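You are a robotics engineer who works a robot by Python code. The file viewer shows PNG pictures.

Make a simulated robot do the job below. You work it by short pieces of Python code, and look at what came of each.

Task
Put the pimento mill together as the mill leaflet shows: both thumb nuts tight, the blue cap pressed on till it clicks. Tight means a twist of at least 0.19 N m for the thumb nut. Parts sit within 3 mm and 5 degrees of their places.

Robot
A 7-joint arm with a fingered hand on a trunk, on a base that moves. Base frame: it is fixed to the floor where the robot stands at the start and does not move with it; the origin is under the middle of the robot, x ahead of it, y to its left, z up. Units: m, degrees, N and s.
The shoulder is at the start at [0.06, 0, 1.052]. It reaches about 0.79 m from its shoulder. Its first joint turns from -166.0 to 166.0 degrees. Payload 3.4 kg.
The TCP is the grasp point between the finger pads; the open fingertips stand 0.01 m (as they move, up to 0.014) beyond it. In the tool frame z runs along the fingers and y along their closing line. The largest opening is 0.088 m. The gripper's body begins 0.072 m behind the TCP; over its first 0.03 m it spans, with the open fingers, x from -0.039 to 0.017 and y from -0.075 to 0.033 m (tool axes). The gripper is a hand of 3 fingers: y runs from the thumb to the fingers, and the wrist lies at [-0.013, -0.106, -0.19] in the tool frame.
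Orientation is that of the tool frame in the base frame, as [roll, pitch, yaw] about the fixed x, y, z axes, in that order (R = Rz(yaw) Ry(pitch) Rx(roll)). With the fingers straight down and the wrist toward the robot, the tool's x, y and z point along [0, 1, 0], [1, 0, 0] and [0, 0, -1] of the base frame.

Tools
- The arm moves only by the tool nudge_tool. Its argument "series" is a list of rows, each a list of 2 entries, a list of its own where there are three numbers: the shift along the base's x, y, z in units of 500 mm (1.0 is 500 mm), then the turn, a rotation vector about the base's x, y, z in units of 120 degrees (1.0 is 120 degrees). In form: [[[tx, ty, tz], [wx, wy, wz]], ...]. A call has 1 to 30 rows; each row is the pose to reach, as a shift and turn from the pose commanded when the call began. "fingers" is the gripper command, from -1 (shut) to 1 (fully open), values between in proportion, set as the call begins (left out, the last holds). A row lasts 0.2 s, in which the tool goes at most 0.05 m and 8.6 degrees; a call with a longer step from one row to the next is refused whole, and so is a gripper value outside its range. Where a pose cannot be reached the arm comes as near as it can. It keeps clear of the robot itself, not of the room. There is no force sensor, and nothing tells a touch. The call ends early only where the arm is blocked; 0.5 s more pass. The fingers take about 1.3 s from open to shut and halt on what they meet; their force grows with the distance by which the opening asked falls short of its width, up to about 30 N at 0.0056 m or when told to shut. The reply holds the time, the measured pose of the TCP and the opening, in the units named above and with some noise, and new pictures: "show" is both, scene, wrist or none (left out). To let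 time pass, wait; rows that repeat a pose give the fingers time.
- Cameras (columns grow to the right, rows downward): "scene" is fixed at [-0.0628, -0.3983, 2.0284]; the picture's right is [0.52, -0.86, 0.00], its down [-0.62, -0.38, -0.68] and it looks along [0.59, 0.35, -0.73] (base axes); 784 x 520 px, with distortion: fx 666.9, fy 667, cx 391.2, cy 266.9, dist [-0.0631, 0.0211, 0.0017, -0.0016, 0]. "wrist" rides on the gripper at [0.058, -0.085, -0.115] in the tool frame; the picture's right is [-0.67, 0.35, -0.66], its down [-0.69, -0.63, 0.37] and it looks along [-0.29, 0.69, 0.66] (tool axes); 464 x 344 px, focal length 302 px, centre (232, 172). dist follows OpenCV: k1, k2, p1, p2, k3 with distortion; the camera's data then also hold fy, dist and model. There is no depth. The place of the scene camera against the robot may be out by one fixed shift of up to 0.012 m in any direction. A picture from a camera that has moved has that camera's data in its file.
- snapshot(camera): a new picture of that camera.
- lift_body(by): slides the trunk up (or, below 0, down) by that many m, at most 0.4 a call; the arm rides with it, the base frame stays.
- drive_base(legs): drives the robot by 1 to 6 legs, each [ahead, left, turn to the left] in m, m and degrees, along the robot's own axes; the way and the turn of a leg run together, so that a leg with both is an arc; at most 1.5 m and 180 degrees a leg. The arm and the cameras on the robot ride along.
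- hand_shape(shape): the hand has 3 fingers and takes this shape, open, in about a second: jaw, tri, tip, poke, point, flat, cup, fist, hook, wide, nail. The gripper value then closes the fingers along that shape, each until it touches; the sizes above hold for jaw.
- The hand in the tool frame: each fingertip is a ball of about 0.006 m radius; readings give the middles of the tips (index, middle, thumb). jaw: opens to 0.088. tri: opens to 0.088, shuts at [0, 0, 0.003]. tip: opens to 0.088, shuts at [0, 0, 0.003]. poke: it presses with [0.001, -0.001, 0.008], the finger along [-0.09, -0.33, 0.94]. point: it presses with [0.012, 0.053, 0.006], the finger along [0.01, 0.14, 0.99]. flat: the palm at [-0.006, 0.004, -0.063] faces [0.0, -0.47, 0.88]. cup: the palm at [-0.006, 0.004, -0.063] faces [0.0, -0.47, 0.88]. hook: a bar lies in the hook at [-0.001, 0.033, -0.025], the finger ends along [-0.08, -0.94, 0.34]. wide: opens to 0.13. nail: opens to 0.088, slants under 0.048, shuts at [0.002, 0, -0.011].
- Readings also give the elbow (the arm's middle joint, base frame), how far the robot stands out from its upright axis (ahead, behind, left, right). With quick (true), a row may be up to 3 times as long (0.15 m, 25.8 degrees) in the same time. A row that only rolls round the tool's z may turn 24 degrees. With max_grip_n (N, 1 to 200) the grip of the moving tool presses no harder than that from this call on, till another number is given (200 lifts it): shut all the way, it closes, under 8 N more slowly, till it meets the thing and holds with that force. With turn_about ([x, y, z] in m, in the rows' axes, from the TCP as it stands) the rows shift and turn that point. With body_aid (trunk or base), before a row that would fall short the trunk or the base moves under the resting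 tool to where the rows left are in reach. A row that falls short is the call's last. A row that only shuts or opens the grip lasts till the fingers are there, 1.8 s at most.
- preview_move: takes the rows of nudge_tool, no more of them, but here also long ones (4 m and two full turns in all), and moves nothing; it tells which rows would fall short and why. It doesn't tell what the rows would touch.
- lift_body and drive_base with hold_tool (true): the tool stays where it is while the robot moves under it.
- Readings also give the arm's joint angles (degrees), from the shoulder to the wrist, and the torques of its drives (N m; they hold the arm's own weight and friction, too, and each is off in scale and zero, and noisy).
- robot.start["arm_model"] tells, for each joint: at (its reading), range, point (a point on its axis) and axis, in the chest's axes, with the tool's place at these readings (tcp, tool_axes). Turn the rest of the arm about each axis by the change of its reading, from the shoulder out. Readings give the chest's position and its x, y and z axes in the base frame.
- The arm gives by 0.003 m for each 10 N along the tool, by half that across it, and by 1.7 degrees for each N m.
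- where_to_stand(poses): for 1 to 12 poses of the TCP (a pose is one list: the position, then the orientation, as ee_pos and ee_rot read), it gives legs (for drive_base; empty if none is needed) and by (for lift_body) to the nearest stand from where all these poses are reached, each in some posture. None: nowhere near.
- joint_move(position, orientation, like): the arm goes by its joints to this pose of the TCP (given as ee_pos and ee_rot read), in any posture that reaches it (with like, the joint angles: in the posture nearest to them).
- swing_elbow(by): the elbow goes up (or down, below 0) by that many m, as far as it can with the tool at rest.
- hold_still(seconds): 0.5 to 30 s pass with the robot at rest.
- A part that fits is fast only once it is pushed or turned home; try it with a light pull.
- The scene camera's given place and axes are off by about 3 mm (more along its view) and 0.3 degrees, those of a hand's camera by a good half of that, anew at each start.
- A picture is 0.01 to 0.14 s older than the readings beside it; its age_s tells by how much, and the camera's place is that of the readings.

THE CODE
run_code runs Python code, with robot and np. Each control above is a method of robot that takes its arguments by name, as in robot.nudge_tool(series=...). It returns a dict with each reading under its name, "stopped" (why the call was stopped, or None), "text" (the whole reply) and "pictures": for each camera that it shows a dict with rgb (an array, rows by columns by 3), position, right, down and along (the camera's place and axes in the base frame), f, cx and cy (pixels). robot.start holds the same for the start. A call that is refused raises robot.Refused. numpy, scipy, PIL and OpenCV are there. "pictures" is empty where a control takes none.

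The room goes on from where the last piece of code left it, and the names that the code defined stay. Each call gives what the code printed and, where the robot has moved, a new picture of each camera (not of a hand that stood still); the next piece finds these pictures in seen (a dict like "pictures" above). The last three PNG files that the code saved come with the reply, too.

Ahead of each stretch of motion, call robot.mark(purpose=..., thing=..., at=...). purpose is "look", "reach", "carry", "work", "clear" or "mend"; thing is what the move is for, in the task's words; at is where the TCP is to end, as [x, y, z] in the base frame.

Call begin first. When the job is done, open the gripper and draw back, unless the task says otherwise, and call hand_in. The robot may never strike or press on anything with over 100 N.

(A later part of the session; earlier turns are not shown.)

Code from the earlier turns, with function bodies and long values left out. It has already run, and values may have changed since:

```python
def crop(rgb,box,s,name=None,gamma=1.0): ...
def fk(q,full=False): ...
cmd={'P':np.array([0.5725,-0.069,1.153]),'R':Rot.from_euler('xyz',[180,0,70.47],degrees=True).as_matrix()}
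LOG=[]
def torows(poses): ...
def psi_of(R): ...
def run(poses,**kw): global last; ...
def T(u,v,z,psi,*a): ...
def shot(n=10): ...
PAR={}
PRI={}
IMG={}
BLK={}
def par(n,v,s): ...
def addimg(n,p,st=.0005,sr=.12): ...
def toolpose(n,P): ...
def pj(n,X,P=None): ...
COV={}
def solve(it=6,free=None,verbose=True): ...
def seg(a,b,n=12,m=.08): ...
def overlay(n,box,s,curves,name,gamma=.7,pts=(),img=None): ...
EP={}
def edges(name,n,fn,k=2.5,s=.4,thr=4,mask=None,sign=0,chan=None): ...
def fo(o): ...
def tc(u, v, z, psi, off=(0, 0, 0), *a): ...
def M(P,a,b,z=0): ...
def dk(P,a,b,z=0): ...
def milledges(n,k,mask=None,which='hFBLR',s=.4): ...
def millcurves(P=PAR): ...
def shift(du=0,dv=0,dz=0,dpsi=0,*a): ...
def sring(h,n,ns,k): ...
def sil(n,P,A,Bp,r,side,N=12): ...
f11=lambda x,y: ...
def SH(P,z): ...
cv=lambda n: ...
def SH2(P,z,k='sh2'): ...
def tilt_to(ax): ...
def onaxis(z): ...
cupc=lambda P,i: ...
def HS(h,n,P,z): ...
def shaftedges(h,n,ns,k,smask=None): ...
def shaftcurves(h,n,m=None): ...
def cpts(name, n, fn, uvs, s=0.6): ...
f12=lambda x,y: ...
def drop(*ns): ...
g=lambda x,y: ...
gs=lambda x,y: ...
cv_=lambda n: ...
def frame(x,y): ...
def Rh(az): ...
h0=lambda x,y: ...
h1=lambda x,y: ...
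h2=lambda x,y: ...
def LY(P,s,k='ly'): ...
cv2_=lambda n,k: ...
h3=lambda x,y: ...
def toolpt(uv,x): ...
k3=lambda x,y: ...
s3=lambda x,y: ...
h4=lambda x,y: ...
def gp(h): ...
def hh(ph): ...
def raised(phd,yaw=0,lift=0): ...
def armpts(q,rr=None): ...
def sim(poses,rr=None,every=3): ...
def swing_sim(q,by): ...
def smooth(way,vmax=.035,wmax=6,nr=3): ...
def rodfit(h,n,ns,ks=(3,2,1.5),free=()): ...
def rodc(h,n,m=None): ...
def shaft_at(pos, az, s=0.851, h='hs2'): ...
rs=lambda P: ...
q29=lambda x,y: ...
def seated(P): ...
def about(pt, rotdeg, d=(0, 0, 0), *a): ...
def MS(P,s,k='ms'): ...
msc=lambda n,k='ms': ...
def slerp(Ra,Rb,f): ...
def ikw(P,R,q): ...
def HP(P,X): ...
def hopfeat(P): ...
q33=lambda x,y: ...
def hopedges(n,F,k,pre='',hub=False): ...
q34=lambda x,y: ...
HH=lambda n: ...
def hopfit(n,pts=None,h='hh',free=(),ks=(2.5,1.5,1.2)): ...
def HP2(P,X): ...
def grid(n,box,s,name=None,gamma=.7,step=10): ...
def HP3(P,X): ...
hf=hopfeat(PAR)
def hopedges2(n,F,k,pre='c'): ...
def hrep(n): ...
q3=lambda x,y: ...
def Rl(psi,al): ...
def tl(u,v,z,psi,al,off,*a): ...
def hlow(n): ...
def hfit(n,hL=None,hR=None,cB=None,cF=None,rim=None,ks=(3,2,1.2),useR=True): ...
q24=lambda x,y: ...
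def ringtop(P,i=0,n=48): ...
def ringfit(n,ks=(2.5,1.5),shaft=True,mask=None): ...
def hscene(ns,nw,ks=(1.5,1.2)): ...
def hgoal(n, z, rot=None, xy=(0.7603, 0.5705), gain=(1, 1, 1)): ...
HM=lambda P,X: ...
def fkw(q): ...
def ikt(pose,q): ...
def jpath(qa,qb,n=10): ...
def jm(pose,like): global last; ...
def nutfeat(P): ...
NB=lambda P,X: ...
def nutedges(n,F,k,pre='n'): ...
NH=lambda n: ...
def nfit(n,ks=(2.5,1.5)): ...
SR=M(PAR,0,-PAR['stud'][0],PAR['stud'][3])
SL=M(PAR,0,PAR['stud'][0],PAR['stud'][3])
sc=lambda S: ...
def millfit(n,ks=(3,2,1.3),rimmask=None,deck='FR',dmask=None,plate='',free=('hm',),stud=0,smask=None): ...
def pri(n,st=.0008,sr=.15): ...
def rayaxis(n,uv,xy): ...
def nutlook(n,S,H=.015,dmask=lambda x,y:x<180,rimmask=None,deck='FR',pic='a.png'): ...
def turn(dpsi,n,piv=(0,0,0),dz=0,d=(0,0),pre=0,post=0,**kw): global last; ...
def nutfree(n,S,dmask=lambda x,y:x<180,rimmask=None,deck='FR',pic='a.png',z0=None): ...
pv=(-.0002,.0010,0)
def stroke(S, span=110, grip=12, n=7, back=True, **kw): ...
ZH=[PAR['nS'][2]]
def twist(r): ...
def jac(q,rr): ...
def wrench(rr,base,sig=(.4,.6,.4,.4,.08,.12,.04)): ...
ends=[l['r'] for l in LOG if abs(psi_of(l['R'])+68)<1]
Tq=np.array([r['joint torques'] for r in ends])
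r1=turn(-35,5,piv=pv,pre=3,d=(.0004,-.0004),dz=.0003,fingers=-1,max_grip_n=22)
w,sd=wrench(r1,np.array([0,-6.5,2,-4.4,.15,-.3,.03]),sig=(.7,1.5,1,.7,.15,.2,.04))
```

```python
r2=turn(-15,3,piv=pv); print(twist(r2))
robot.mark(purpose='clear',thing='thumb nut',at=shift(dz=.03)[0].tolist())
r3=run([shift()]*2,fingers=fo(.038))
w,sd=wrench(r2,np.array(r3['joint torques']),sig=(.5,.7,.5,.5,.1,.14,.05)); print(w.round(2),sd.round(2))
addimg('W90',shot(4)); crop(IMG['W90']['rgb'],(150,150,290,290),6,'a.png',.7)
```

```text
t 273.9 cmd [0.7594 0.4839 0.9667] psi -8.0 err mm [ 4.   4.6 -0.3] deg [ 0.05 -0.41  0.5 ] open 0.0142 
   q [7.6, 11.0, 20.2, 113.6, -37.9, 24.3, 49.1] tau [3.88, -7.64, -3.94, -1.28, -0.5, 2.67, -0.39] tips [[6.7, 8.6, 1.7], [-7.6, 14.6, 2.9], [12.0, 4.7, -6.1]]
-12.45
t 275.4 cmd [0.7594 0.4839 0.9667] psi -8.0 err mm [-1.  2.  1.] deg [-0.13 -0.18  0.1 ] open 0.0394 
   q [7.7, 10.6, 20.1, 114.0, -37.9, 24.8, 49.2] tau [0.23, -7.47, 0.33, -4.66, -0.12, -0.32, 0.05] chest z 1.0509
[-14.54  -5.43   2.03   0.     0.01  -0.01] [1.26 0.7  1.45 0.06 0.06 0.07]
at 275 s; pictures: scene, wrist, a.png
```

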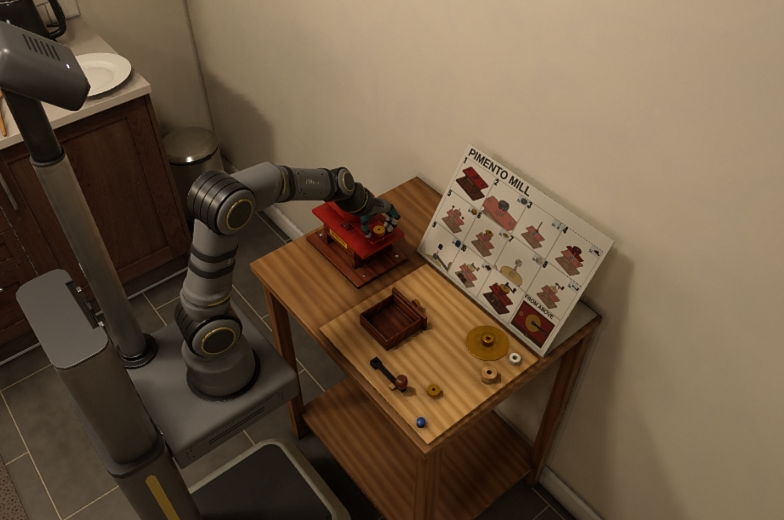

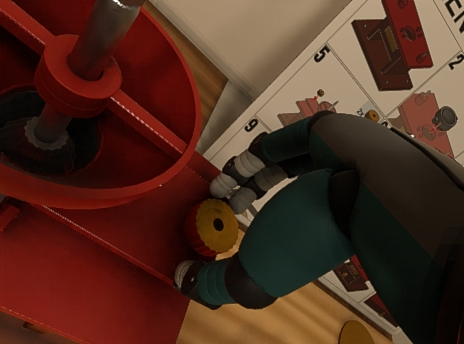

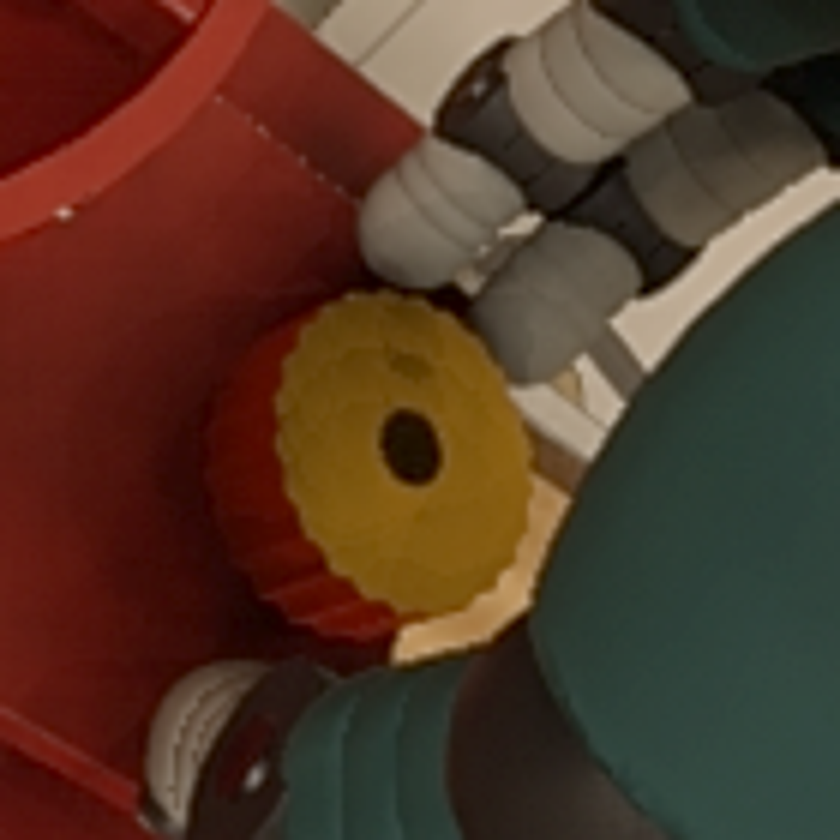

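```python
nA=np.array([.6199,.1306,.865])
G=tc(nA[0],nA[1],.8595,0,(0,.0008,.0027))
robot.mark(purpose='reach',thing='thumb nut',at=G[0].tolist())
way=[shift(dz=.02)+(.01,),T(.765,.42,.992,-5,.03),T(.68,.22,.945,0),T(nA[0],nA[1]+.003,.895,0,.03),G+(.012,)]
poses=smooth(way,vmax=.04,wmax=6,nr=2); print(len(poses)); sim(poses)
print(robot.preview_move(series=torows(poses))['text'])
r=run(poses)
addimg('W91',shot(4)); pri('W91')
par('nB',nA,[.002,.002,.0002])
for k in(4,2.5,1.5): nutedges('W91',NB,k); 
for key in [k for k in BLK if 'nB' in BLK[k][1] and k[1]!='W91']: BLK.pop(key)
for k in(4,2.5,1.5): nutedges('W91',NB,k); solve(2,free=['nB','t_W91'],verbose=k==1.5)
t,R=toolpose('W91',PAR); print(PAR['nB'],'nut top in tool',((PAR['nB']-t)@R*1000).round(2))
overlay('W91',(160,170,280,300),6,[NB(PAR,f()) for f in nutfeat(PAR).values()],'a.png');
```

```text
19
2 [ 10.   9.  22. 112. -32.  27.  43.] True elbow [0.375 0.419 1.304] wrist [0.653 0.481 1.174]
5 [ 28.   7.  24. 115.  -7.  22.   6.] True elbow [0.364 0.403 1.306] wrist [0.648 0.392 1.176]
8 [ 50.   6.  27. 120.  29.  22. -46.] True elbow [0.352 0.384 1.307] wrist [0.605 0.283 1.152]
11 [ 66.  13.  25. 118.  42.  27. -76.] True elbow [0.353 0.344 1.298] wrist [0.561 0.188 1.124]
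14 [ 75.  22.  24. 115.  46.  30. -92.] True elbow [0.348 0.302 1.282] wrist [0.518 0.127 1.087]
17 [ 77.  28.  24. 115.  48.  26. -98.] True elbow [0.35  0.279 1.268] wrist [0.513 0.118 1.055]
18 [ 77.  28.  25. 115.  48.  26. -99.] True elbow [0.35  0.276 1.266] wrist [0.513 0.118 1.052]
every row is in reach
fingertips at the last pose, as now bent (base frame): [[0.652, -0.084, 0.859], [0.648, -0.097, 0.859], [0.602, -0.074, 0.86]]
t 279.6 cmd [0.6191 0.1306 0.8622] psi 0.0 err mm [0.7 2.2 0.4] deg [-0.1 -0.2  0. ] open 0.0392 
   q [77.3, 28.1, 24.9, 115.2, 48.9, 25.7, -99.5] tau [-0.08, -8.37, 1.54, -3.61, 0.27, 0.0, 0.01] chest z 1.0514
rms 0.47 39
[0.6207 0.1306 0.865 ] nut top in tool [-1.14  1.34 -2.49]
at 280 s; pictures: scene, wrist, a.png
```

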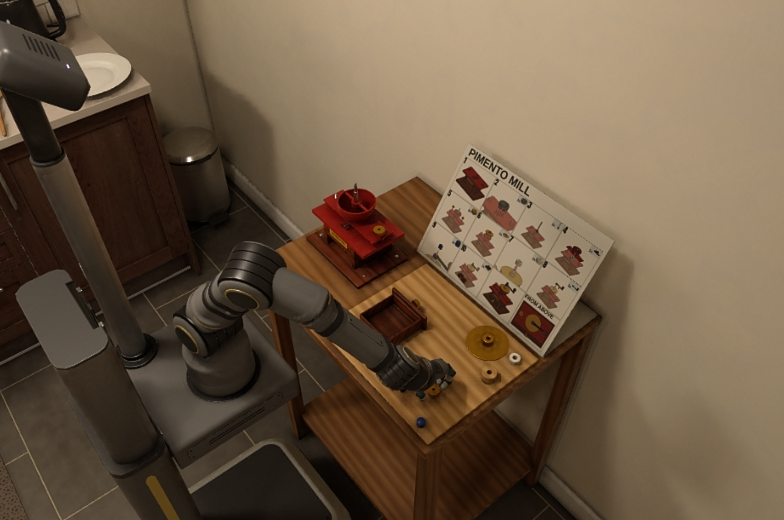

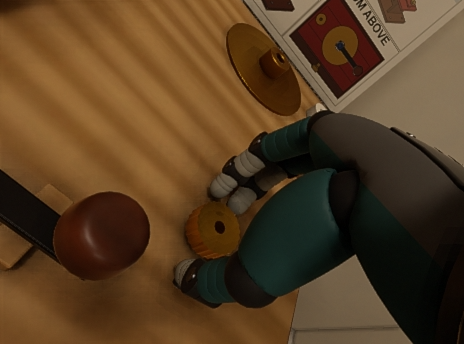

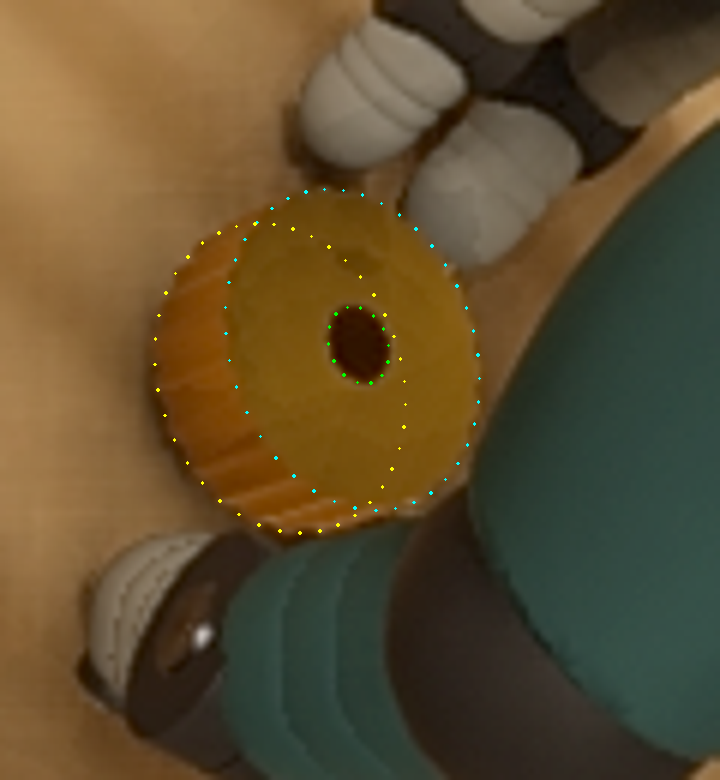

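```python
G=shift(dv=-.0012,du=.0004)
r=run([G]*2,fingers=-1,max_grip_n=7); print((np.array(r['fingertips'])*1000).round(1))
par('nh_t',[-.0003,.001,-.0018],(.001,.001,.001)); par('nh_r',[0,0,0],np.radians([1.5,1.5,3]))
G=tc(SL[0],SL[1]-.0003,SL[2]+.015+.010,60,PAR['nh_t'])
wayA=[shift(dz=.02)+(.012,),T(.68,.25,.97,15),T(.755,.47,1.075,45),T(.765,.60,1.082,56),T(.762,.66,1.05,60,.03),G+(.02,)]
wayB=[shift(dz=.02)+(.012,),T(.68,.25,.96,20),T(.70,.45,1.01,55),T(.69,.57,1.015,60),T(.73,.655,1.005,60,.03),G+(.02,)]
for w_ in(wayA,wayB):
    poses=smooth(w_,vmax=.04,wmax=6,nr=2); print(len(poses)); sim(poses,every=2)
```

```text
t 280.5 cmd [0.6195 0.1294 0.8622] psi 0.0 err mm [-1.4  1.1 -0.9] deg [-0.1 -0.2  0. ] open 0.0225 
   q [77.3, 28.3, 24.8, 114.9, 48.8, 25.8, -99.5] tau [0.26, -9.17, 1.2, -3.21, 0.13, 0.08, 0.05] chest z 1.0514
[[  7.   15.1   4.2]
 [ -6.8  15.4   4.2]
 [ -0.4 -20.7   2. ]]
23
1 [ 76.  26.  24. 115.  47.  28. -97.] True elbow [0.35  0.284 1.272] wrist [0.514 0.117 1.064]
3 [ 72.  19.  25. 116.  45.  32. -91.] True elbow [0.351 0.316 1.288] wrist [0.534 0.146 1.1  ]
5 [ 67.  11.  28. 117.  41.  37. -83.] True elbow [0.35  0.352 1.301] wrist [0.568 0.193 1.143]
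7 [ 61.   7.  32. 115.  39.  41. -76.] True elbow [0.348 0.376 1.307] wrist [0.6   0.242 1.18 ]
9 [ 55.   5.  36. 110.  35.  46. -70.] True elbow [0.35  0.388 1.308] wrist [0.632 0.295 1.212]
11 [ 48.   8.  41. 101.  28.  50. -62.] True elbow [0.362 0.387 1.306] wrist [0.666 0.351 1.244]
13 [ 39.  14.  44.  92.  20.  52. -54.] True elbow [0.385 0.384 1.299] wrist [0.695 0.413 1.266]
15 [ 27.  20.  45.  85.  12.  52. -46.] True elbow [0.414 0.391 1.288] wrist [0.711 0.484 1.27 ]
17 [ 17.  26.  45.  82.   6.  49. -41.] True elbow [0.439 0.403 1.276] wrist [0.719 0.54  1.252]
19 [ 14.  29.  44.  85.   4.  44. -41.] True elbow [0.451 0.407 1.268] wrist [0.719 0.56  1.218]
21 [ 15.  30.  44.  89.   4.  38. -43.] True elbow [0.457 0.403 1.264] wrist [0.717 0.556 1.183]
22 [ 15.  31.  44.  90.   4.  38. -43.] True elbow [0.458 0.402 1.263] wrist [0.717 0.556 1.179]
22
1 [ 76.  26.  24. 114.  47.  28. -97.] True elbow [0.35  0.284 1.271] wrist [0.514 0.117 1.064]
3 [ 73.  20.  25. 116.  45.  32. -92.] True elbow [0.352 0.311 1.286] wrist [0.534 0.143 1.096]
5 [ 67.  14.  28. 116.  41.  38. -87.] True elbow [0.353 0.341 1.297] wrist [0.57  0.185 1.135]
7 [ 63.  10.  32. 116.  40.  43. -86.] True elbow [0.352 0.363 1.304] wrist [0.596 0.23  1.16 ]
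9 [ 59.   7.  37. 116.  40.  47. -87.] True elbow [0.35  0.38  1.307] wrist [0.616 0.28  1.176]
11 [ 54.   6.  41. 113.  38.  51. -85.] True elbow [0.354 0.389 1.308] wrist [0.639 0.332 1.193]
13 [ 48.   6.  46. 112.  37.  49. -80.] True elbow [0.355 0.399 1.308] wrist [0.649 0.398 1.202]
15 [ 40.   8.  51. 111.  32.  44. -70.] True elbow [0.364 0.404 1.307] wrist [0.651 0.469 1.204]
17 [ 27.  17.  49. 103.  18.  39. -54.] True elbow [0.403 0.398 1.294] wrist [0.673 0.524 1.199]
19 [ 16.  26.  44.  94.   8.  37. -45.] True elbow [0.441 0.405 1.275] wrist [0.7   0.556 1.188]
21 [ 14.  30.  42.  90.   6.  38. -45.] True elbow [0.457 0.405 1.264] wrist [0.717 0.556 1.178]
at 280 s; pictures: scene, wrist
```

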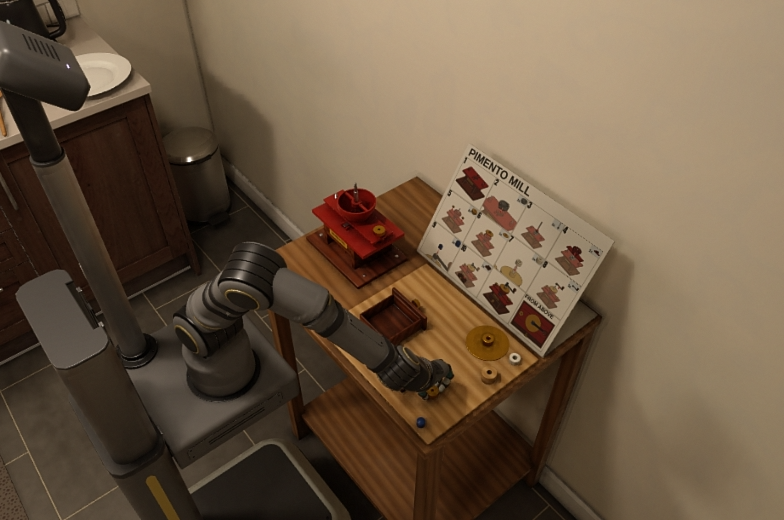

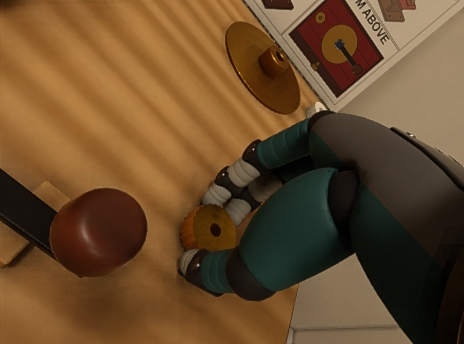

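```python
wayB=[shift(dz=.02)+(.012,),T(.68,.25,.96,20),T(.70,.45,1.015,55),T(.69,.57,1.022,60),T(.74,.66,1.018,60,.03),G+(.015,)]
poses=smooth(wayB,vmax=.04,wmax=6,nr=2); print(len(poses))
print(robot.preview_move(series=torows(poses))['text'])
robot.mark(purpose='carry',thing='thumb nut',at=tc(SL[0],SL[1],.9735,60,PAR['nh_t'])[0].tolist())
r=run(poses); print((np.array(r['fingertips'])*1000).round(1))
addimg('W92',shot(6)); pri('W92')
overlay('W92',(0,0,464,344),2.4,[NH('W92')(PAR,f()) for f in nutfeat(PAR).values()]+sc(SL)+[HM(PAR,f()) for f in hf.values()]+millcurves()[1:2],'a.png');
```

```text
23
every row is in reach
fingertips at the last pose, as now bent (base frame): [[0.94, 0.379, 0.985], [0.949, 0.368, 0.985], [0.917, 0.35, 0.987]]
t 286.3 cmd [0.7589 0.6539 0.9887] psi 60.0 err mm [-1.4  1.3  0.6] deg [ 0.07 -0.27 -0.1 ] open 0.0212 
   q [14.0, 29.8, 42.4, 90.2, 6.0, 37.4, -44.6] tau [0.57, -10.02, 2.64, -4.54, 0.3, -0.29, 0.02] chest z 1.0516
[[  7.   14.7   3.1]
 [ -8.4  15.4   3.3]
 [  0.4 -19.    0.9]]
at 286 s; pictures: scene, wrist, a.png
```

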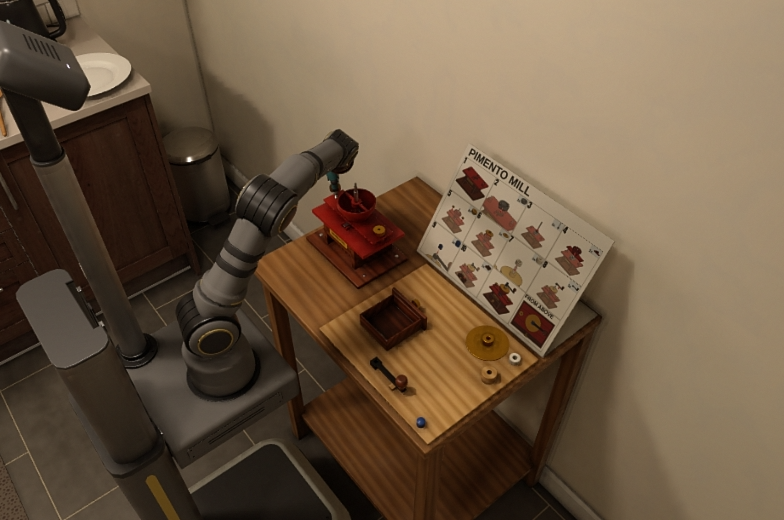

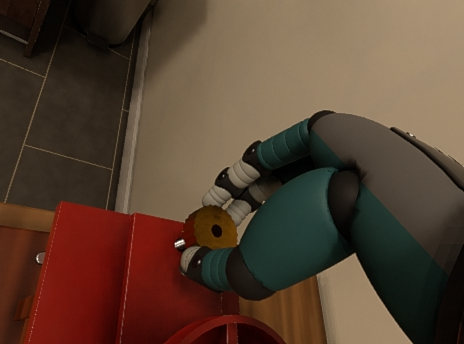

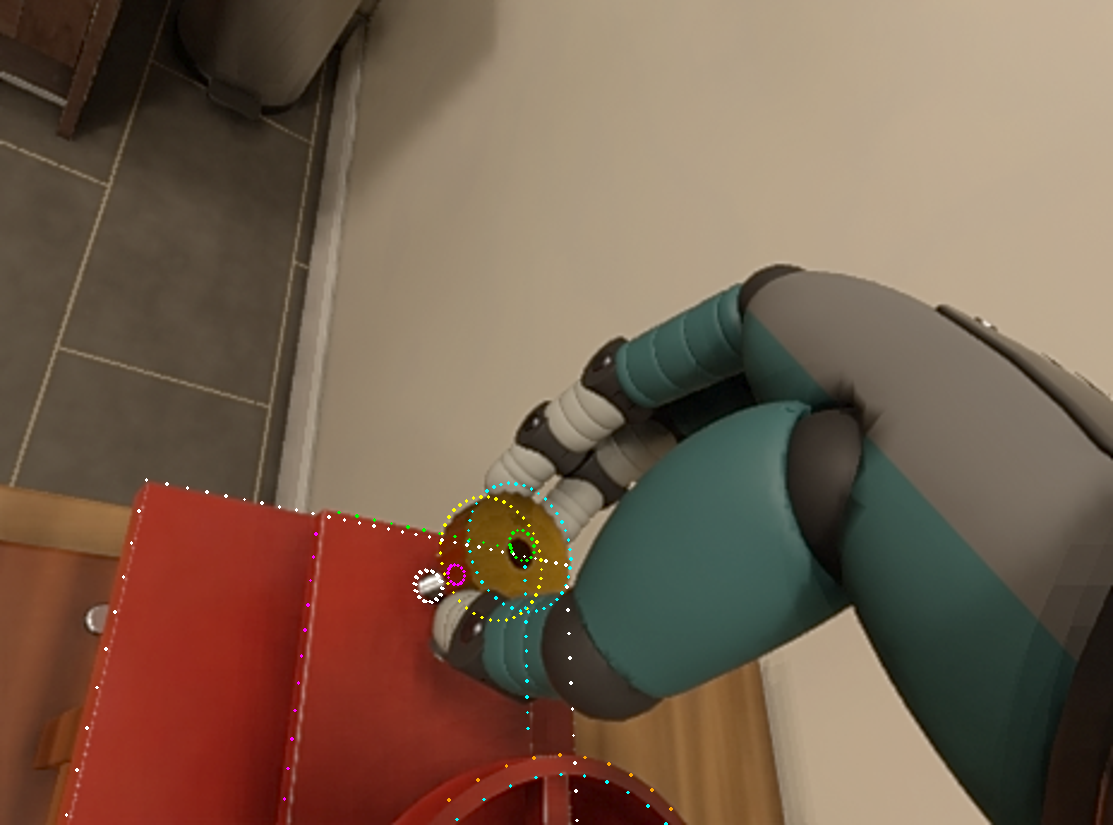

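```python
par('nh_t',[-.0005,-.001,-.0018],(.002,.002,.0007)); par('nh_r',[0,0,0],np.radians([2,2,3])); nfit('W92',ks=(4,2.5,1.5))
dmL=lambda x,y:x<128 and y>0
def millfitL(n,ks=(3,2,1.3),stud=False):
    for k in ks:
        edges('mrimi',n,lambda P:HM(P,hopfeat(P)['rimi'](0,360,72)),k=k)
        milledges(n,k,dmL,'FL')
        edges('mpL',n,lambda P:HM(P,hopfeat(P)['eL'](16)),k=k,mask=lambda x,y:x<178)
        if stud:
            S=lambda P:M(P,0,P['stud'][0],0)*[1,1,0]
            for sd in(1,-1): edges('mst%d'%sd,n,lambda P,sd=sd:sil(n,P,S(P)+[0,0,.9545],S(P)+[0,0,.9635],.003,sd,8),k=min(k,2),mask=lambda x,y:x<183)
        solve(2,free=['t_'+n,'r_'+n],verbose=k==ks[-1])
    print('t',(PAR['t_'+n]*1000).round(2),(COV['t_'+n]*1000).round(2),'r',np.degrees(PAR['r_'+n]).round(2))
millfitL('W92',stud=True)
print('nut top',NH('W92')(PAR,[0,0,0]),'bottom',NH('W92')(PAR,[0,0,-.0156]),'stud',SL)
overlay('W92',(150,190,250,270),10,[NH('W92')(PAR,f()) for f in nutfeat(PAR).values()]+sc(SL),'a.png');
```

```text
rms 0.43 65
nut top in tool [-1.12 -0.56 -1.14] [ 0.2 -1.1  0.1] [0.24 0.38 0.52] [0.9 0.7 3. ]
rms 0.52 99
t [-0.91  0.88 -0.19] [0.15 0.05 0.23] r [ 0.25 -0.2  -0.16]
nut top [[0.7587 0.6537 0.9897]] bottom [[0.759  0.6536 0.9741]] stud [0.7597 0.6549 0.9655]
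at 286 s; pictures: a.png
```

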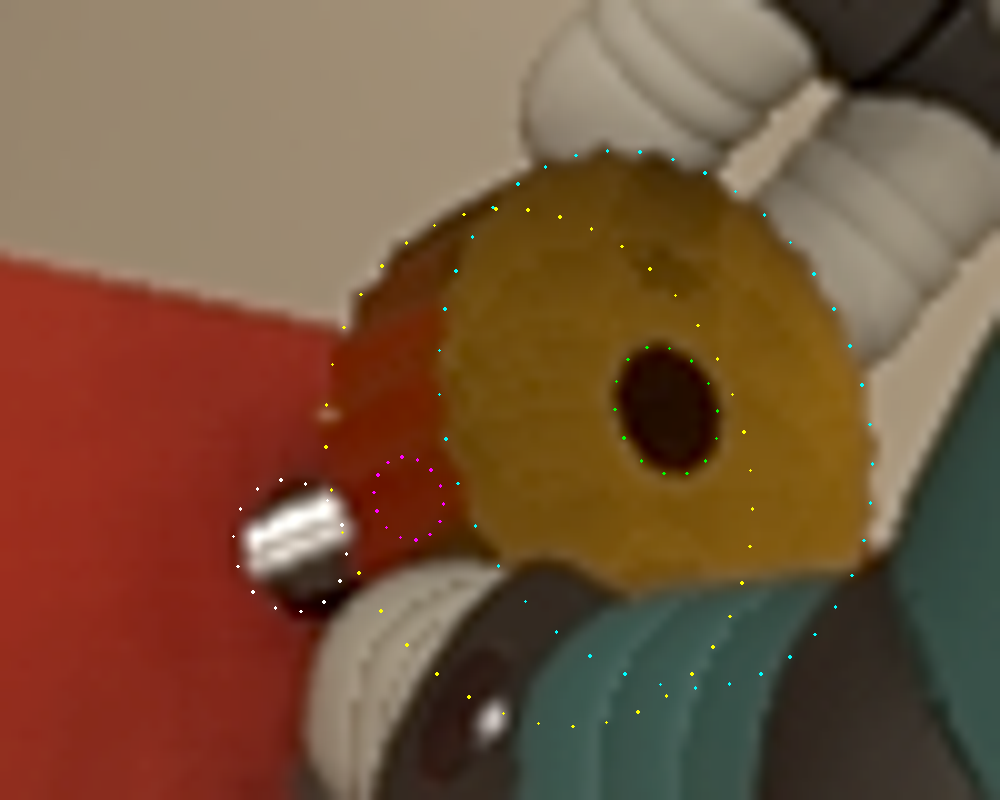

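```python
G1=shift(du=.0014,dv=.0014,dz=-.006); G2=shift(du=.0014,dv=.0014,dz=-.013)
r=run(smooth([G1+(.004,),G2+(.0025,)],vmax=.004,nr=1)); print((np.array(r['fingertips'])*1000).round(1))
def nutlookL(n):
    addimg(n,shot(6)); PRI['nh_t']=(PAR['nh_t'].copy(),np.array([.001,.001,.003])); nfit(n,ks=(4,2.5,1.5))
    pri(n); millfitL(n)
    uv=pj(n,NH(n)(PAR,[0,0,.0003]))[0]; print('nut top',NH(n)(PAR,[0,0,0])[0].round(4),'px',uv.round(1),'on the axis',rayaxis(n,uv,SL[:2]))
    return overlay(n,(150,190,250,270),10,[NH(n)(PAR,f()) for f in nutfeat(PAR).values()]+sc(SL),'a.png')
nutlookL('W93');
```

```text
t 287.8 cmd [0.7603 0.6553 0.9757] psi 60.0 err mm [-1.7  1.1 -1. ] deg [-0.01 -0.22 -0.1 ] open 0.0202 
   q [13.3, 31.3, 41.9, 90.8, 5.4, 35.5, -44.8] tau [0.13, -9.31, 2.81, -4.36, 0.27, -0.43, 0.03] chest z 1.0516
[[  6.9  13.7   3.3]
 [ -8.4  15.4   3.3]
 [ -1.1 -19.3   3.2]]
rms 0.46 65
nut top in tool [-1.43 -1.06 -1.37] [-0.3 -0.5  0.1] [0.3  0.47 0.67] [1.  0.8 2.9]
rms 0.45 93
t [-0.9   1.06 -0.53] [0.12 0.06 0.21] r [ 0.15 -0.18 -0.2 ]
nut top [0.7601 0.6547 0.9766] px [217.4 231.9] on the axis (array([0.7598, 0.6545, 0.9772]), array([ 0.15, -0.33]))
at 288 s; pictures: scene, wrist, a.png
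```

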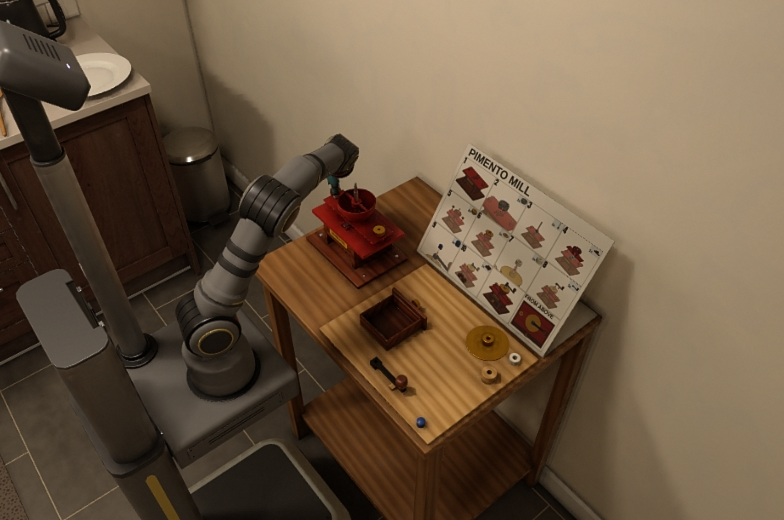

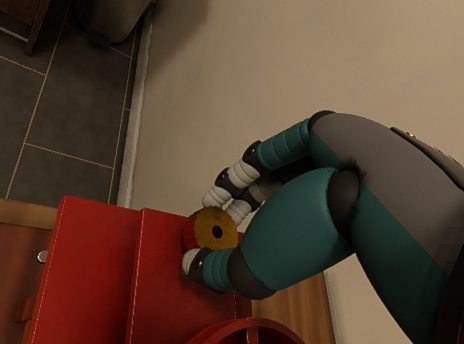

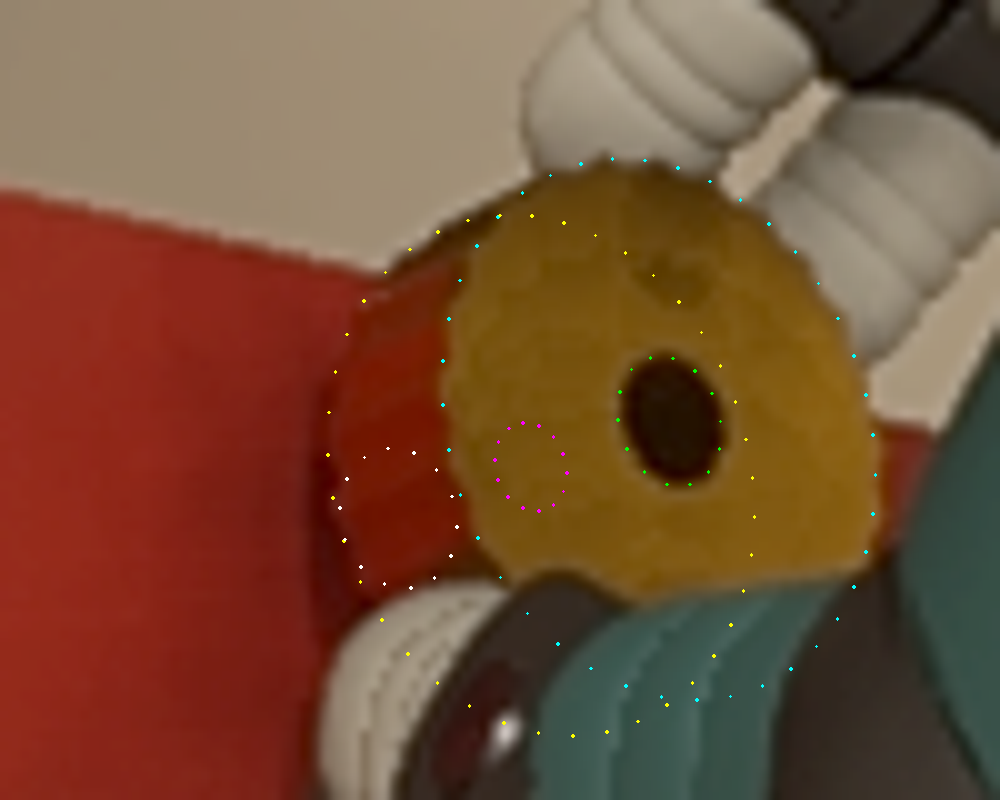

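```python
r=run([shift(dv=.0002,dz=-.002),shift(dv=.0002,dz=-.0038),shift(dv=.0002,dz=-.005)]); print((np.array(r['fingertips'])*1000).round(1))
robot.mark(purpose='work',thing='thumb nut',at=cmd['P'].tolist())
r=turn(-70,7,piv=(-.001,-.001,0),dz=-.0003,max_grip_n=12)
r=run([shift(dz=.0005)]*2,fingers=fo(.040)); print((np.array(r['fingertips'])*1000).round(1))
addimg('W94',shot(6)); pri('W94')
overlay('W94',(0,0,464,344),2.4,[PAR['nS']*0+f()+[SL[0],SL[1],.9733] for f in nutfeat(PAR).values()]+sc(SL)+[HM(PAR,f()) for f in hf.values()]+millcurves()[1:2],'a.png');
```

```text
t 288.6 cmd [0.7603 0.6555 0.9707] psi 60.0 err mm [-1.1  1.   1.9] deg [ 0.07 -0.27 -0.1 ] open 0.0202 
   q [13.3, 31.7, 41.8, 91.2, 5.3, 34.8, -45.0] tau [0.14, -9.28, 2.49, -3.97, 0.18, -0.08, 0.03] chest z 1.0516
[[  7.4  14.9   2.5]
 [ -8.4  15.4   3.3]
 [ -1.  -18.6   2.3]]
t 290.7 cmd [0.7618 0.6549 0.9704] psi -10.0 err mm [-0.4  1.   1.1] deg [ 0.13 -0.43 -0.2 ] open 0.0202 
   q [-44.3, 24.0, -11.9, 94.4, -33.4, 38.9, 66.8] tau [-0.9, -10.08, -0.14, -3.81, 0.03, -0.02, 0.05] tips [[7.4, 13.8, 3.9], [-6.8, 15.1, 2.7], [0.2, -18.5, 2.2]]
t 292.0 cmd [0.7618 0.6549 0.9709] psi -10.0 err mm [-0.9  1.4  0.7] deg [ 0.05 -0.31 -0.1 ] open 0.04 
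   q [-44.3, 23.9, -11.8, 94.4, -33.4, 39.1, 66.7] tau [0.04, -10.1, -0.54, -4.9, -0.23, -0.23, 0.05] chest z 1.0516
[[  7.8  26.8   2.9]
 [ -7.3  25.8   2.5]
 [  0.3 -26.    1.6]]
at 292 s; pictures: scene, wrist, a.png
```

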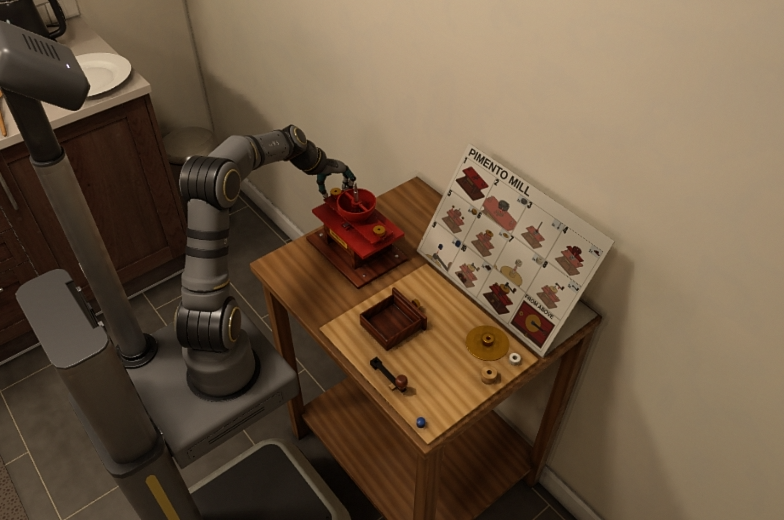

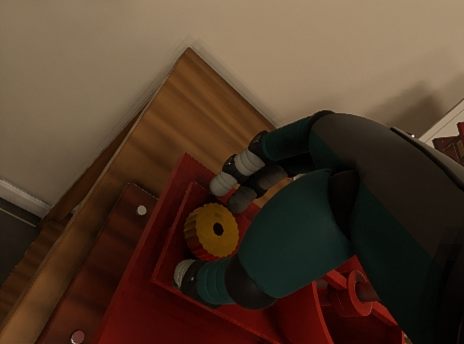

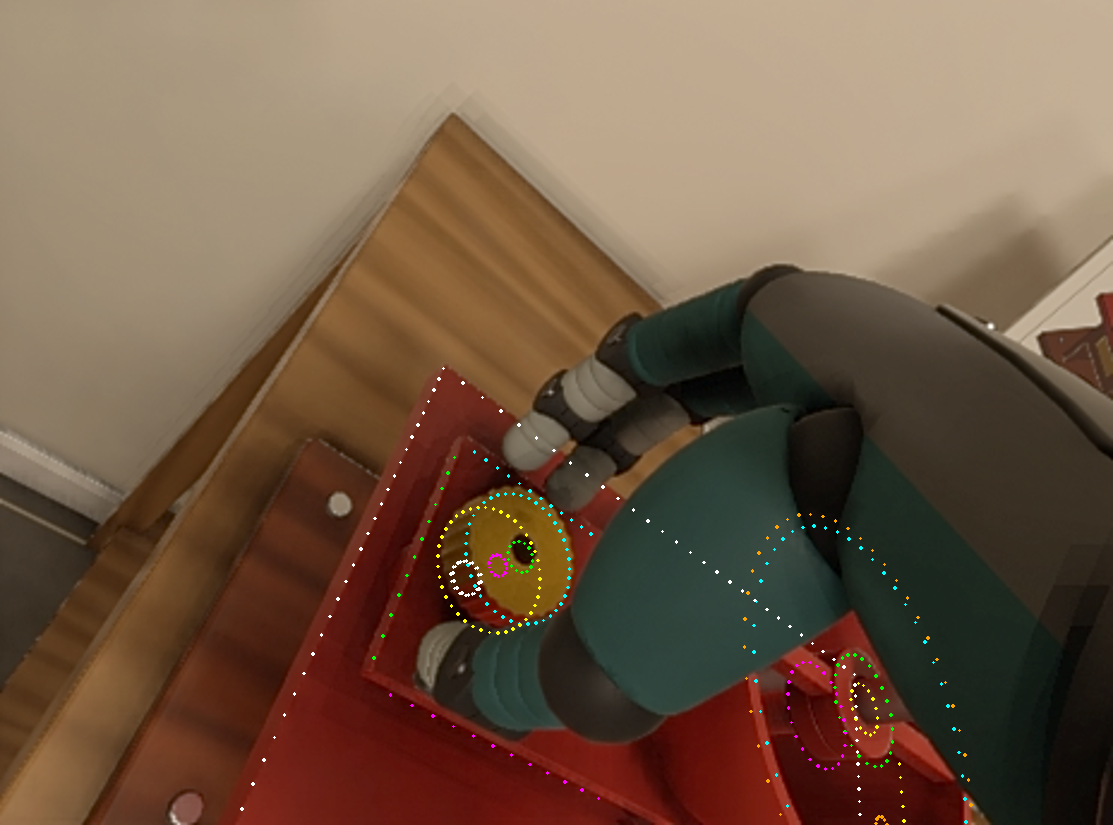

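```python
def millfit0(n,ks=(3,2,1.3)):
    for k in ks:
        milledges(n,k,lambda x,y:x<205 and y<340,'L'); edges('mB',n,lambda P:seg(dk(P,1,.55),dk(P,1,1),12),k=k,mask=lambda x,y:x<208)
        edges('mpL',n,lambda P:HM(P,hopfeat(P)['eL'](16)),k=k)
        edges('mpF',n,lambda P:HM(P,hopfeat(P)['eF'](.03,.098,14)),k=k)
        edges('mrimi',n,lambda P:HM(P,hopfeat(P)['rimi'](0,360,90)),k=k,mask=lambda x,y:x<330 and y>290)
        edges('mhub',n,lambda P:HM(P,hopfeat(P)['hubo'](0,360,24)),k=k,mask=lambda x,y:x<360 or y>305,thr=2)
        solve(2,free=['t_'+n,'r_'+n],verbose=k==ks[-1])
    print('t',(PAR['t_'+n]*1000).round(2),(COV['t_'+n]*1000).round(2),'r',np.degrees(PAR['r_'+n]).round(2))
def nutfree0(n,S,z0):
    millfit0(n)
    for k in [k for k in BLK if 'nS' in BLK[k][1]]: BLK.pop(k); EP.pop(k,None)
    par('nS',[S[0],S[1],z0],[.0004,.0004,.004]); F=lambda P,X:np.atleast_2d(X)+P['nS']
    for k in(4,2.5,1.5):
        edges('nstop',n,lambda P:F(P,nutfeat(P)['top'](n=60)),k=k,s=.6,mask=lambda x,y:y<250 and x<238); edges('nshole',n,lambda P:F(P,nutfeat(P)['hole']()+[0,0,.0003]),k=k)
        solve(2,free=['nS'],verbose=k==1.5)
    t,R=toolpose(n,PAR); print('nut top',PAR['nS'].round(4),(COV['nS']*1000).round(2),'in tool',((PAR['nS']-t)@R*1000).round(1))
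    return overlay(n,(120,140,400,344),3.6,[F(PAR,f()) for f in nutfeat(PAR).values()]+[HM(PAR,f()) for f in hf.values()]+millcurves()[1:2],'a.png')
nutfree0('W94',SL,.9733);
```

```text
rms 0.79 75
t [-1.03  0.98 -0.22] [0.09 0.08 0.12] r [-0.31 -0.17 -0.29]
rms 0.4 56
nut top [0.7602 0.6555 0.9736] [0.27 0.25 0.41] in tool [-0.5 -0.5 -2.9]
at 292 s; pictures: a.png
```

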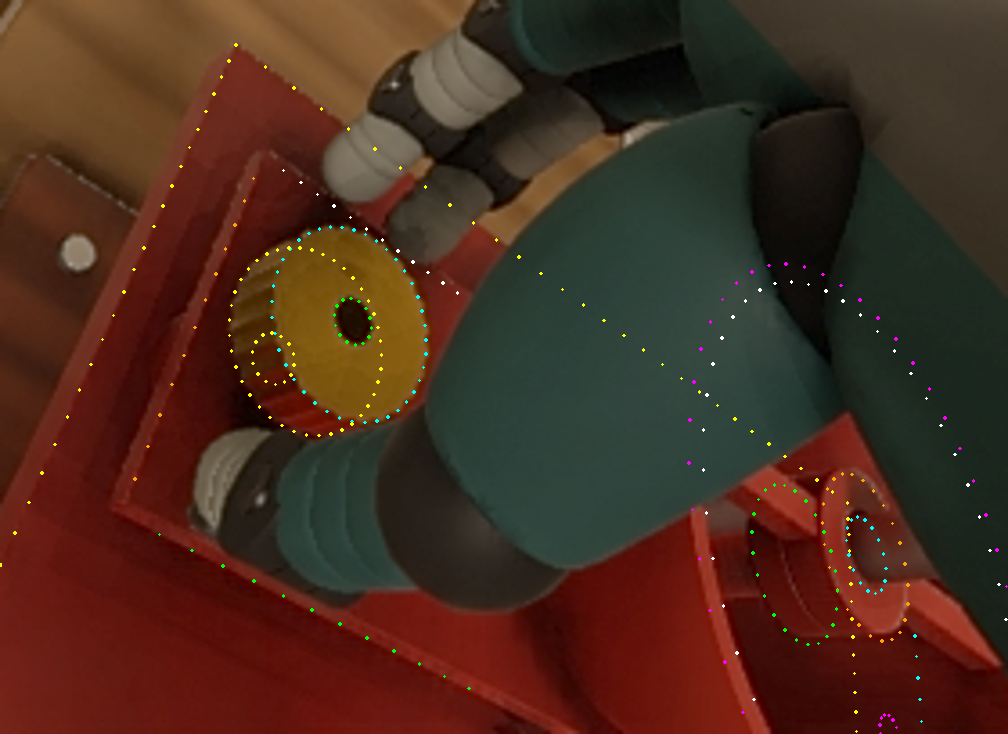

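```python
Rn=cmd['R'].copy(); Pc=cmd['P']+Rn@np.array([-.0005,-.0005,0]); th_off=Rn@np.array([.0002,-.026,0]); a0=np.arctan2(th_off[1],th_off[0])
def orb(rho,ang,dz): return (Pc+rho*np.array([np.cos(a0-ang),np.sin(a0-ang),0])-th_off+[0,0,dz],Rn)
w=np.r_[.5,np.ones(26),.6]; f=np.cumsum(w)/w.sum()
poses=[orb(.022,0,0),orb(.019,0,0)]+[orb(.019,4*np.pi*x,-.0025*x) for x in f]
print(robot.preview_move(series=torows(poses))['text']); sim(poses[:16],every=4)
robot.mark(purpose='work',thing='thumb nut',at=poses[-1][0].tolist())
r=run(poses); print((np.array(r['fingertips'])*1000).round(1))
addimg('W95',shot(6)); pri('W95'); nutfree0('W95',[.7602,.6555],.971);
```

```text
every row is in reach
fingertips at the last pose, as now bent (base frame): [[0.968, 0.355, 0.966], [0.961, 0.342, 0.966], [0.919, 0.373, 0.967]]
3 [-43.  28. -11.  89. -32.  40.  64.] True elbow [0.417 0.518 1.267] wrist [0.668 0.67  1.161]
7 [-39.  32. -10.  82. -29.  41.  59.] True elbow [0.436 0.52  1.254] wrist [0.698 0.663 1.16 ]
11 [-38.  27. -11.  91. -30.  37.  60.] True elbow [0.421 0.506 1.27 ] wrist [0.683 0.637 1.16 ]
15 [-43.  25. -11.  93. -32.  39.  65.] True elbow [0.41  0.511 1.273] wrist [0.661 0.659 1.16 ]
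t 298.5 cmd [0.7681 0.6532 0.9684] psi -10.0 err mm [-1.9  0.9 -0.5] deg [-0.03 -0.2  -0.1 ] open 0.0404 
   q [-43.3, 25.2, -11.5, 93.1, -33.0, 38.8, 65.8] tau [0.54, -9.72, -0.44, -4.8, -0.15, -0.28, 0.0] chest z 1.0516
[[  7.8  26.8   2.9]
 [ -7.3  25.8   2.5]
 [ -1.6 -27.4   1.8]]
rms 0.8 74
t [-0.87  1.06 -0.66] [0.07 0.07 0.11] r [-0.3  -0.09 -0.23]
rms 0.44 52
nut top [0.7602 0.6555 0.9732] [0.26 0.25 0.41] in tool [-0.1 -7.2 -5.5]
at 298 s; pictures: scene, wrist, a.png
```

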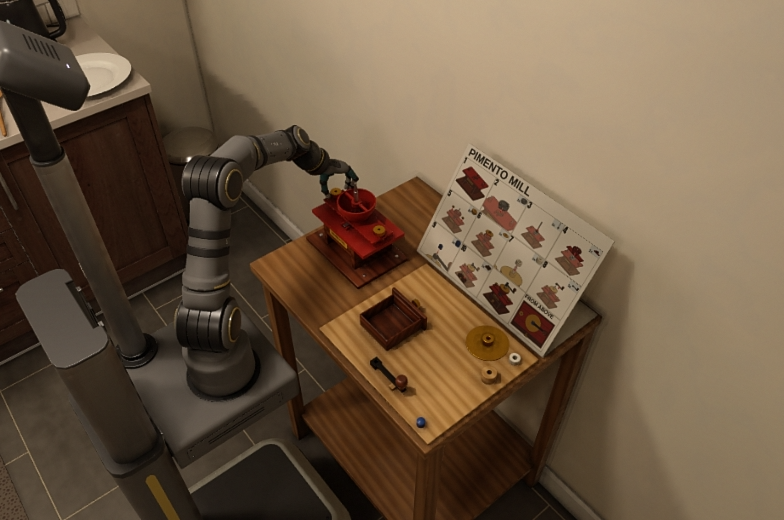

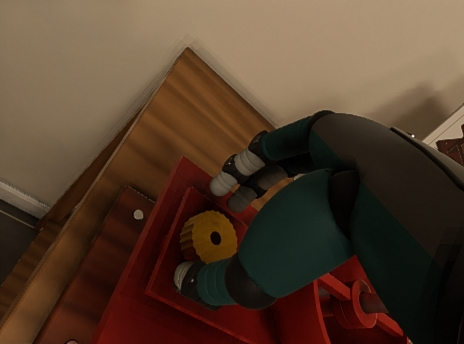

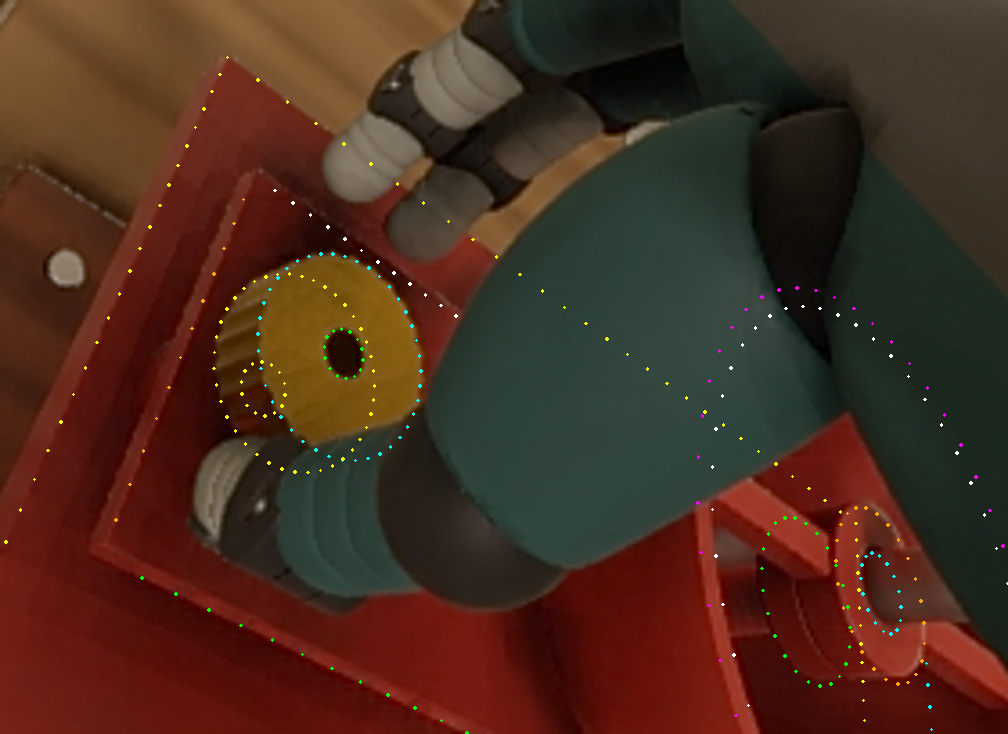

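```python
poses=[orb(.0163,0,-.0008)]+[orb(.0163,4*np.pi*x,-.0008-.0022*x) for x in f]
r=run(poses); print((np.array(r['fingertips'])*1000).round(1))
addimg('W96',shot(6)); pri('W96'); nutfree0('W96',[.7602,.6555],.9715);
```

```text
t 304.7 cmd [0.7708 0.6527 0.9679] psi -10.0 err mm [-0.3  1.9  1.7] deg [ 0.16 -0.23 -0.  ] open 0.0405 
   q [-42.8, 25.6, -11.3, 92.5, -32.7, 38.8, 65.4] tau [0.19, -10.04, -0.87, -5.37, -0.27, -0.41, 0.13] chest z 1.0516
[[  7.8  26.8   2.9]
 [ -7.3  25.8   2.5]
 [  0.8 -27.6   2.6]]
rms 0.74 73
t [-1.    1.67  0.13] [0.07 0.07 0.11] r [-0.25 -0.11 -0.26]
rms 0.47 47
nut top [0.7601 0.6555 0.9727] [0.25 0.26 0.42] in tool [-0.7 -9.7 -4.7]
at 305 s; pictures: scene, wrist, a.png
```

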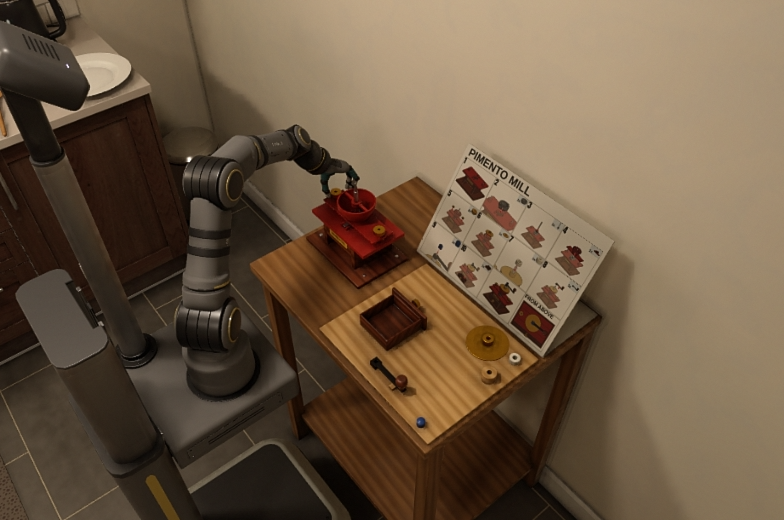

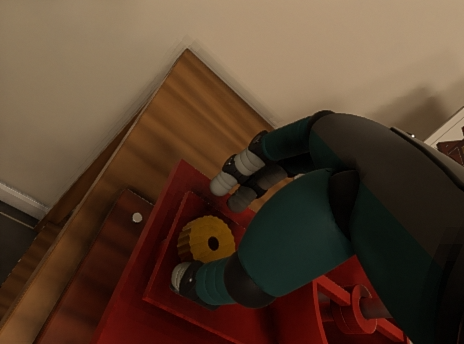

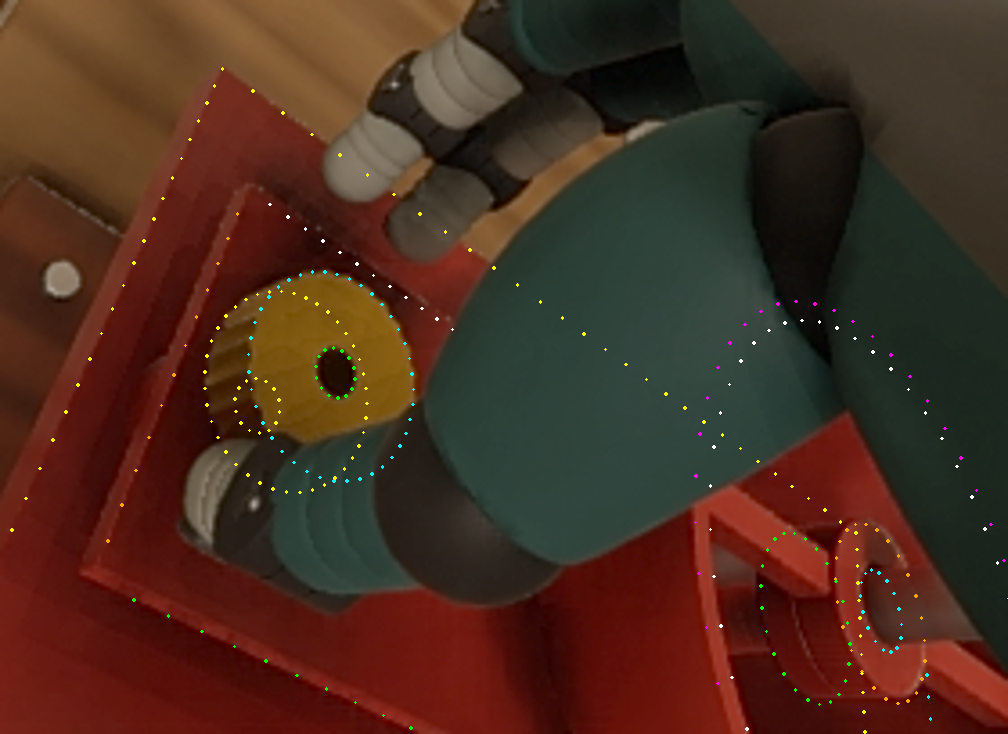

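```python
poses=[orb(.012,0,-.0027)]+[orb(.012,4*np.pi*x,-.0027-.001*x) for x in f]
r=run(poses); print((np.array(r['fingertips'])*1000).round(1))
addimg('W97',shot(6)); pri('W97'); nutfree0('W97',[.7602,.6555],.971);
```

```text
t 311.1 cmd [0.775  0.652  0.9672] psi -10.0 err mm [-2.7  1.   0.6] deg [ 0.16 -0.23 -0.  ] open 0.0437 
   q [-42.3, 26.1, -11.2, 91.9, -32.4, 38.6, 64.9] tau [0.4, -10.75, -1.17, -5.28, -0.45, -0.71, 0.16] chest z 1.0516
[[  7.8  26.8   2.9]
 [ -7.3  25.8   2.5]
 [  0.9 -29.8   3.3]]
rms 0.73 71
t [-2.33  1.02 -0.28] [0.06 0.07 0.1 ] r [-0.25 -0.08 -0.28]
rms 0.44 45
nut top [0.7601 0.6554 0.9713] [0.25 0.26 0.43] in tool [  0.1 -12.8  -4.4]
at 311 s; pictures: scene, wrist, a.png
```

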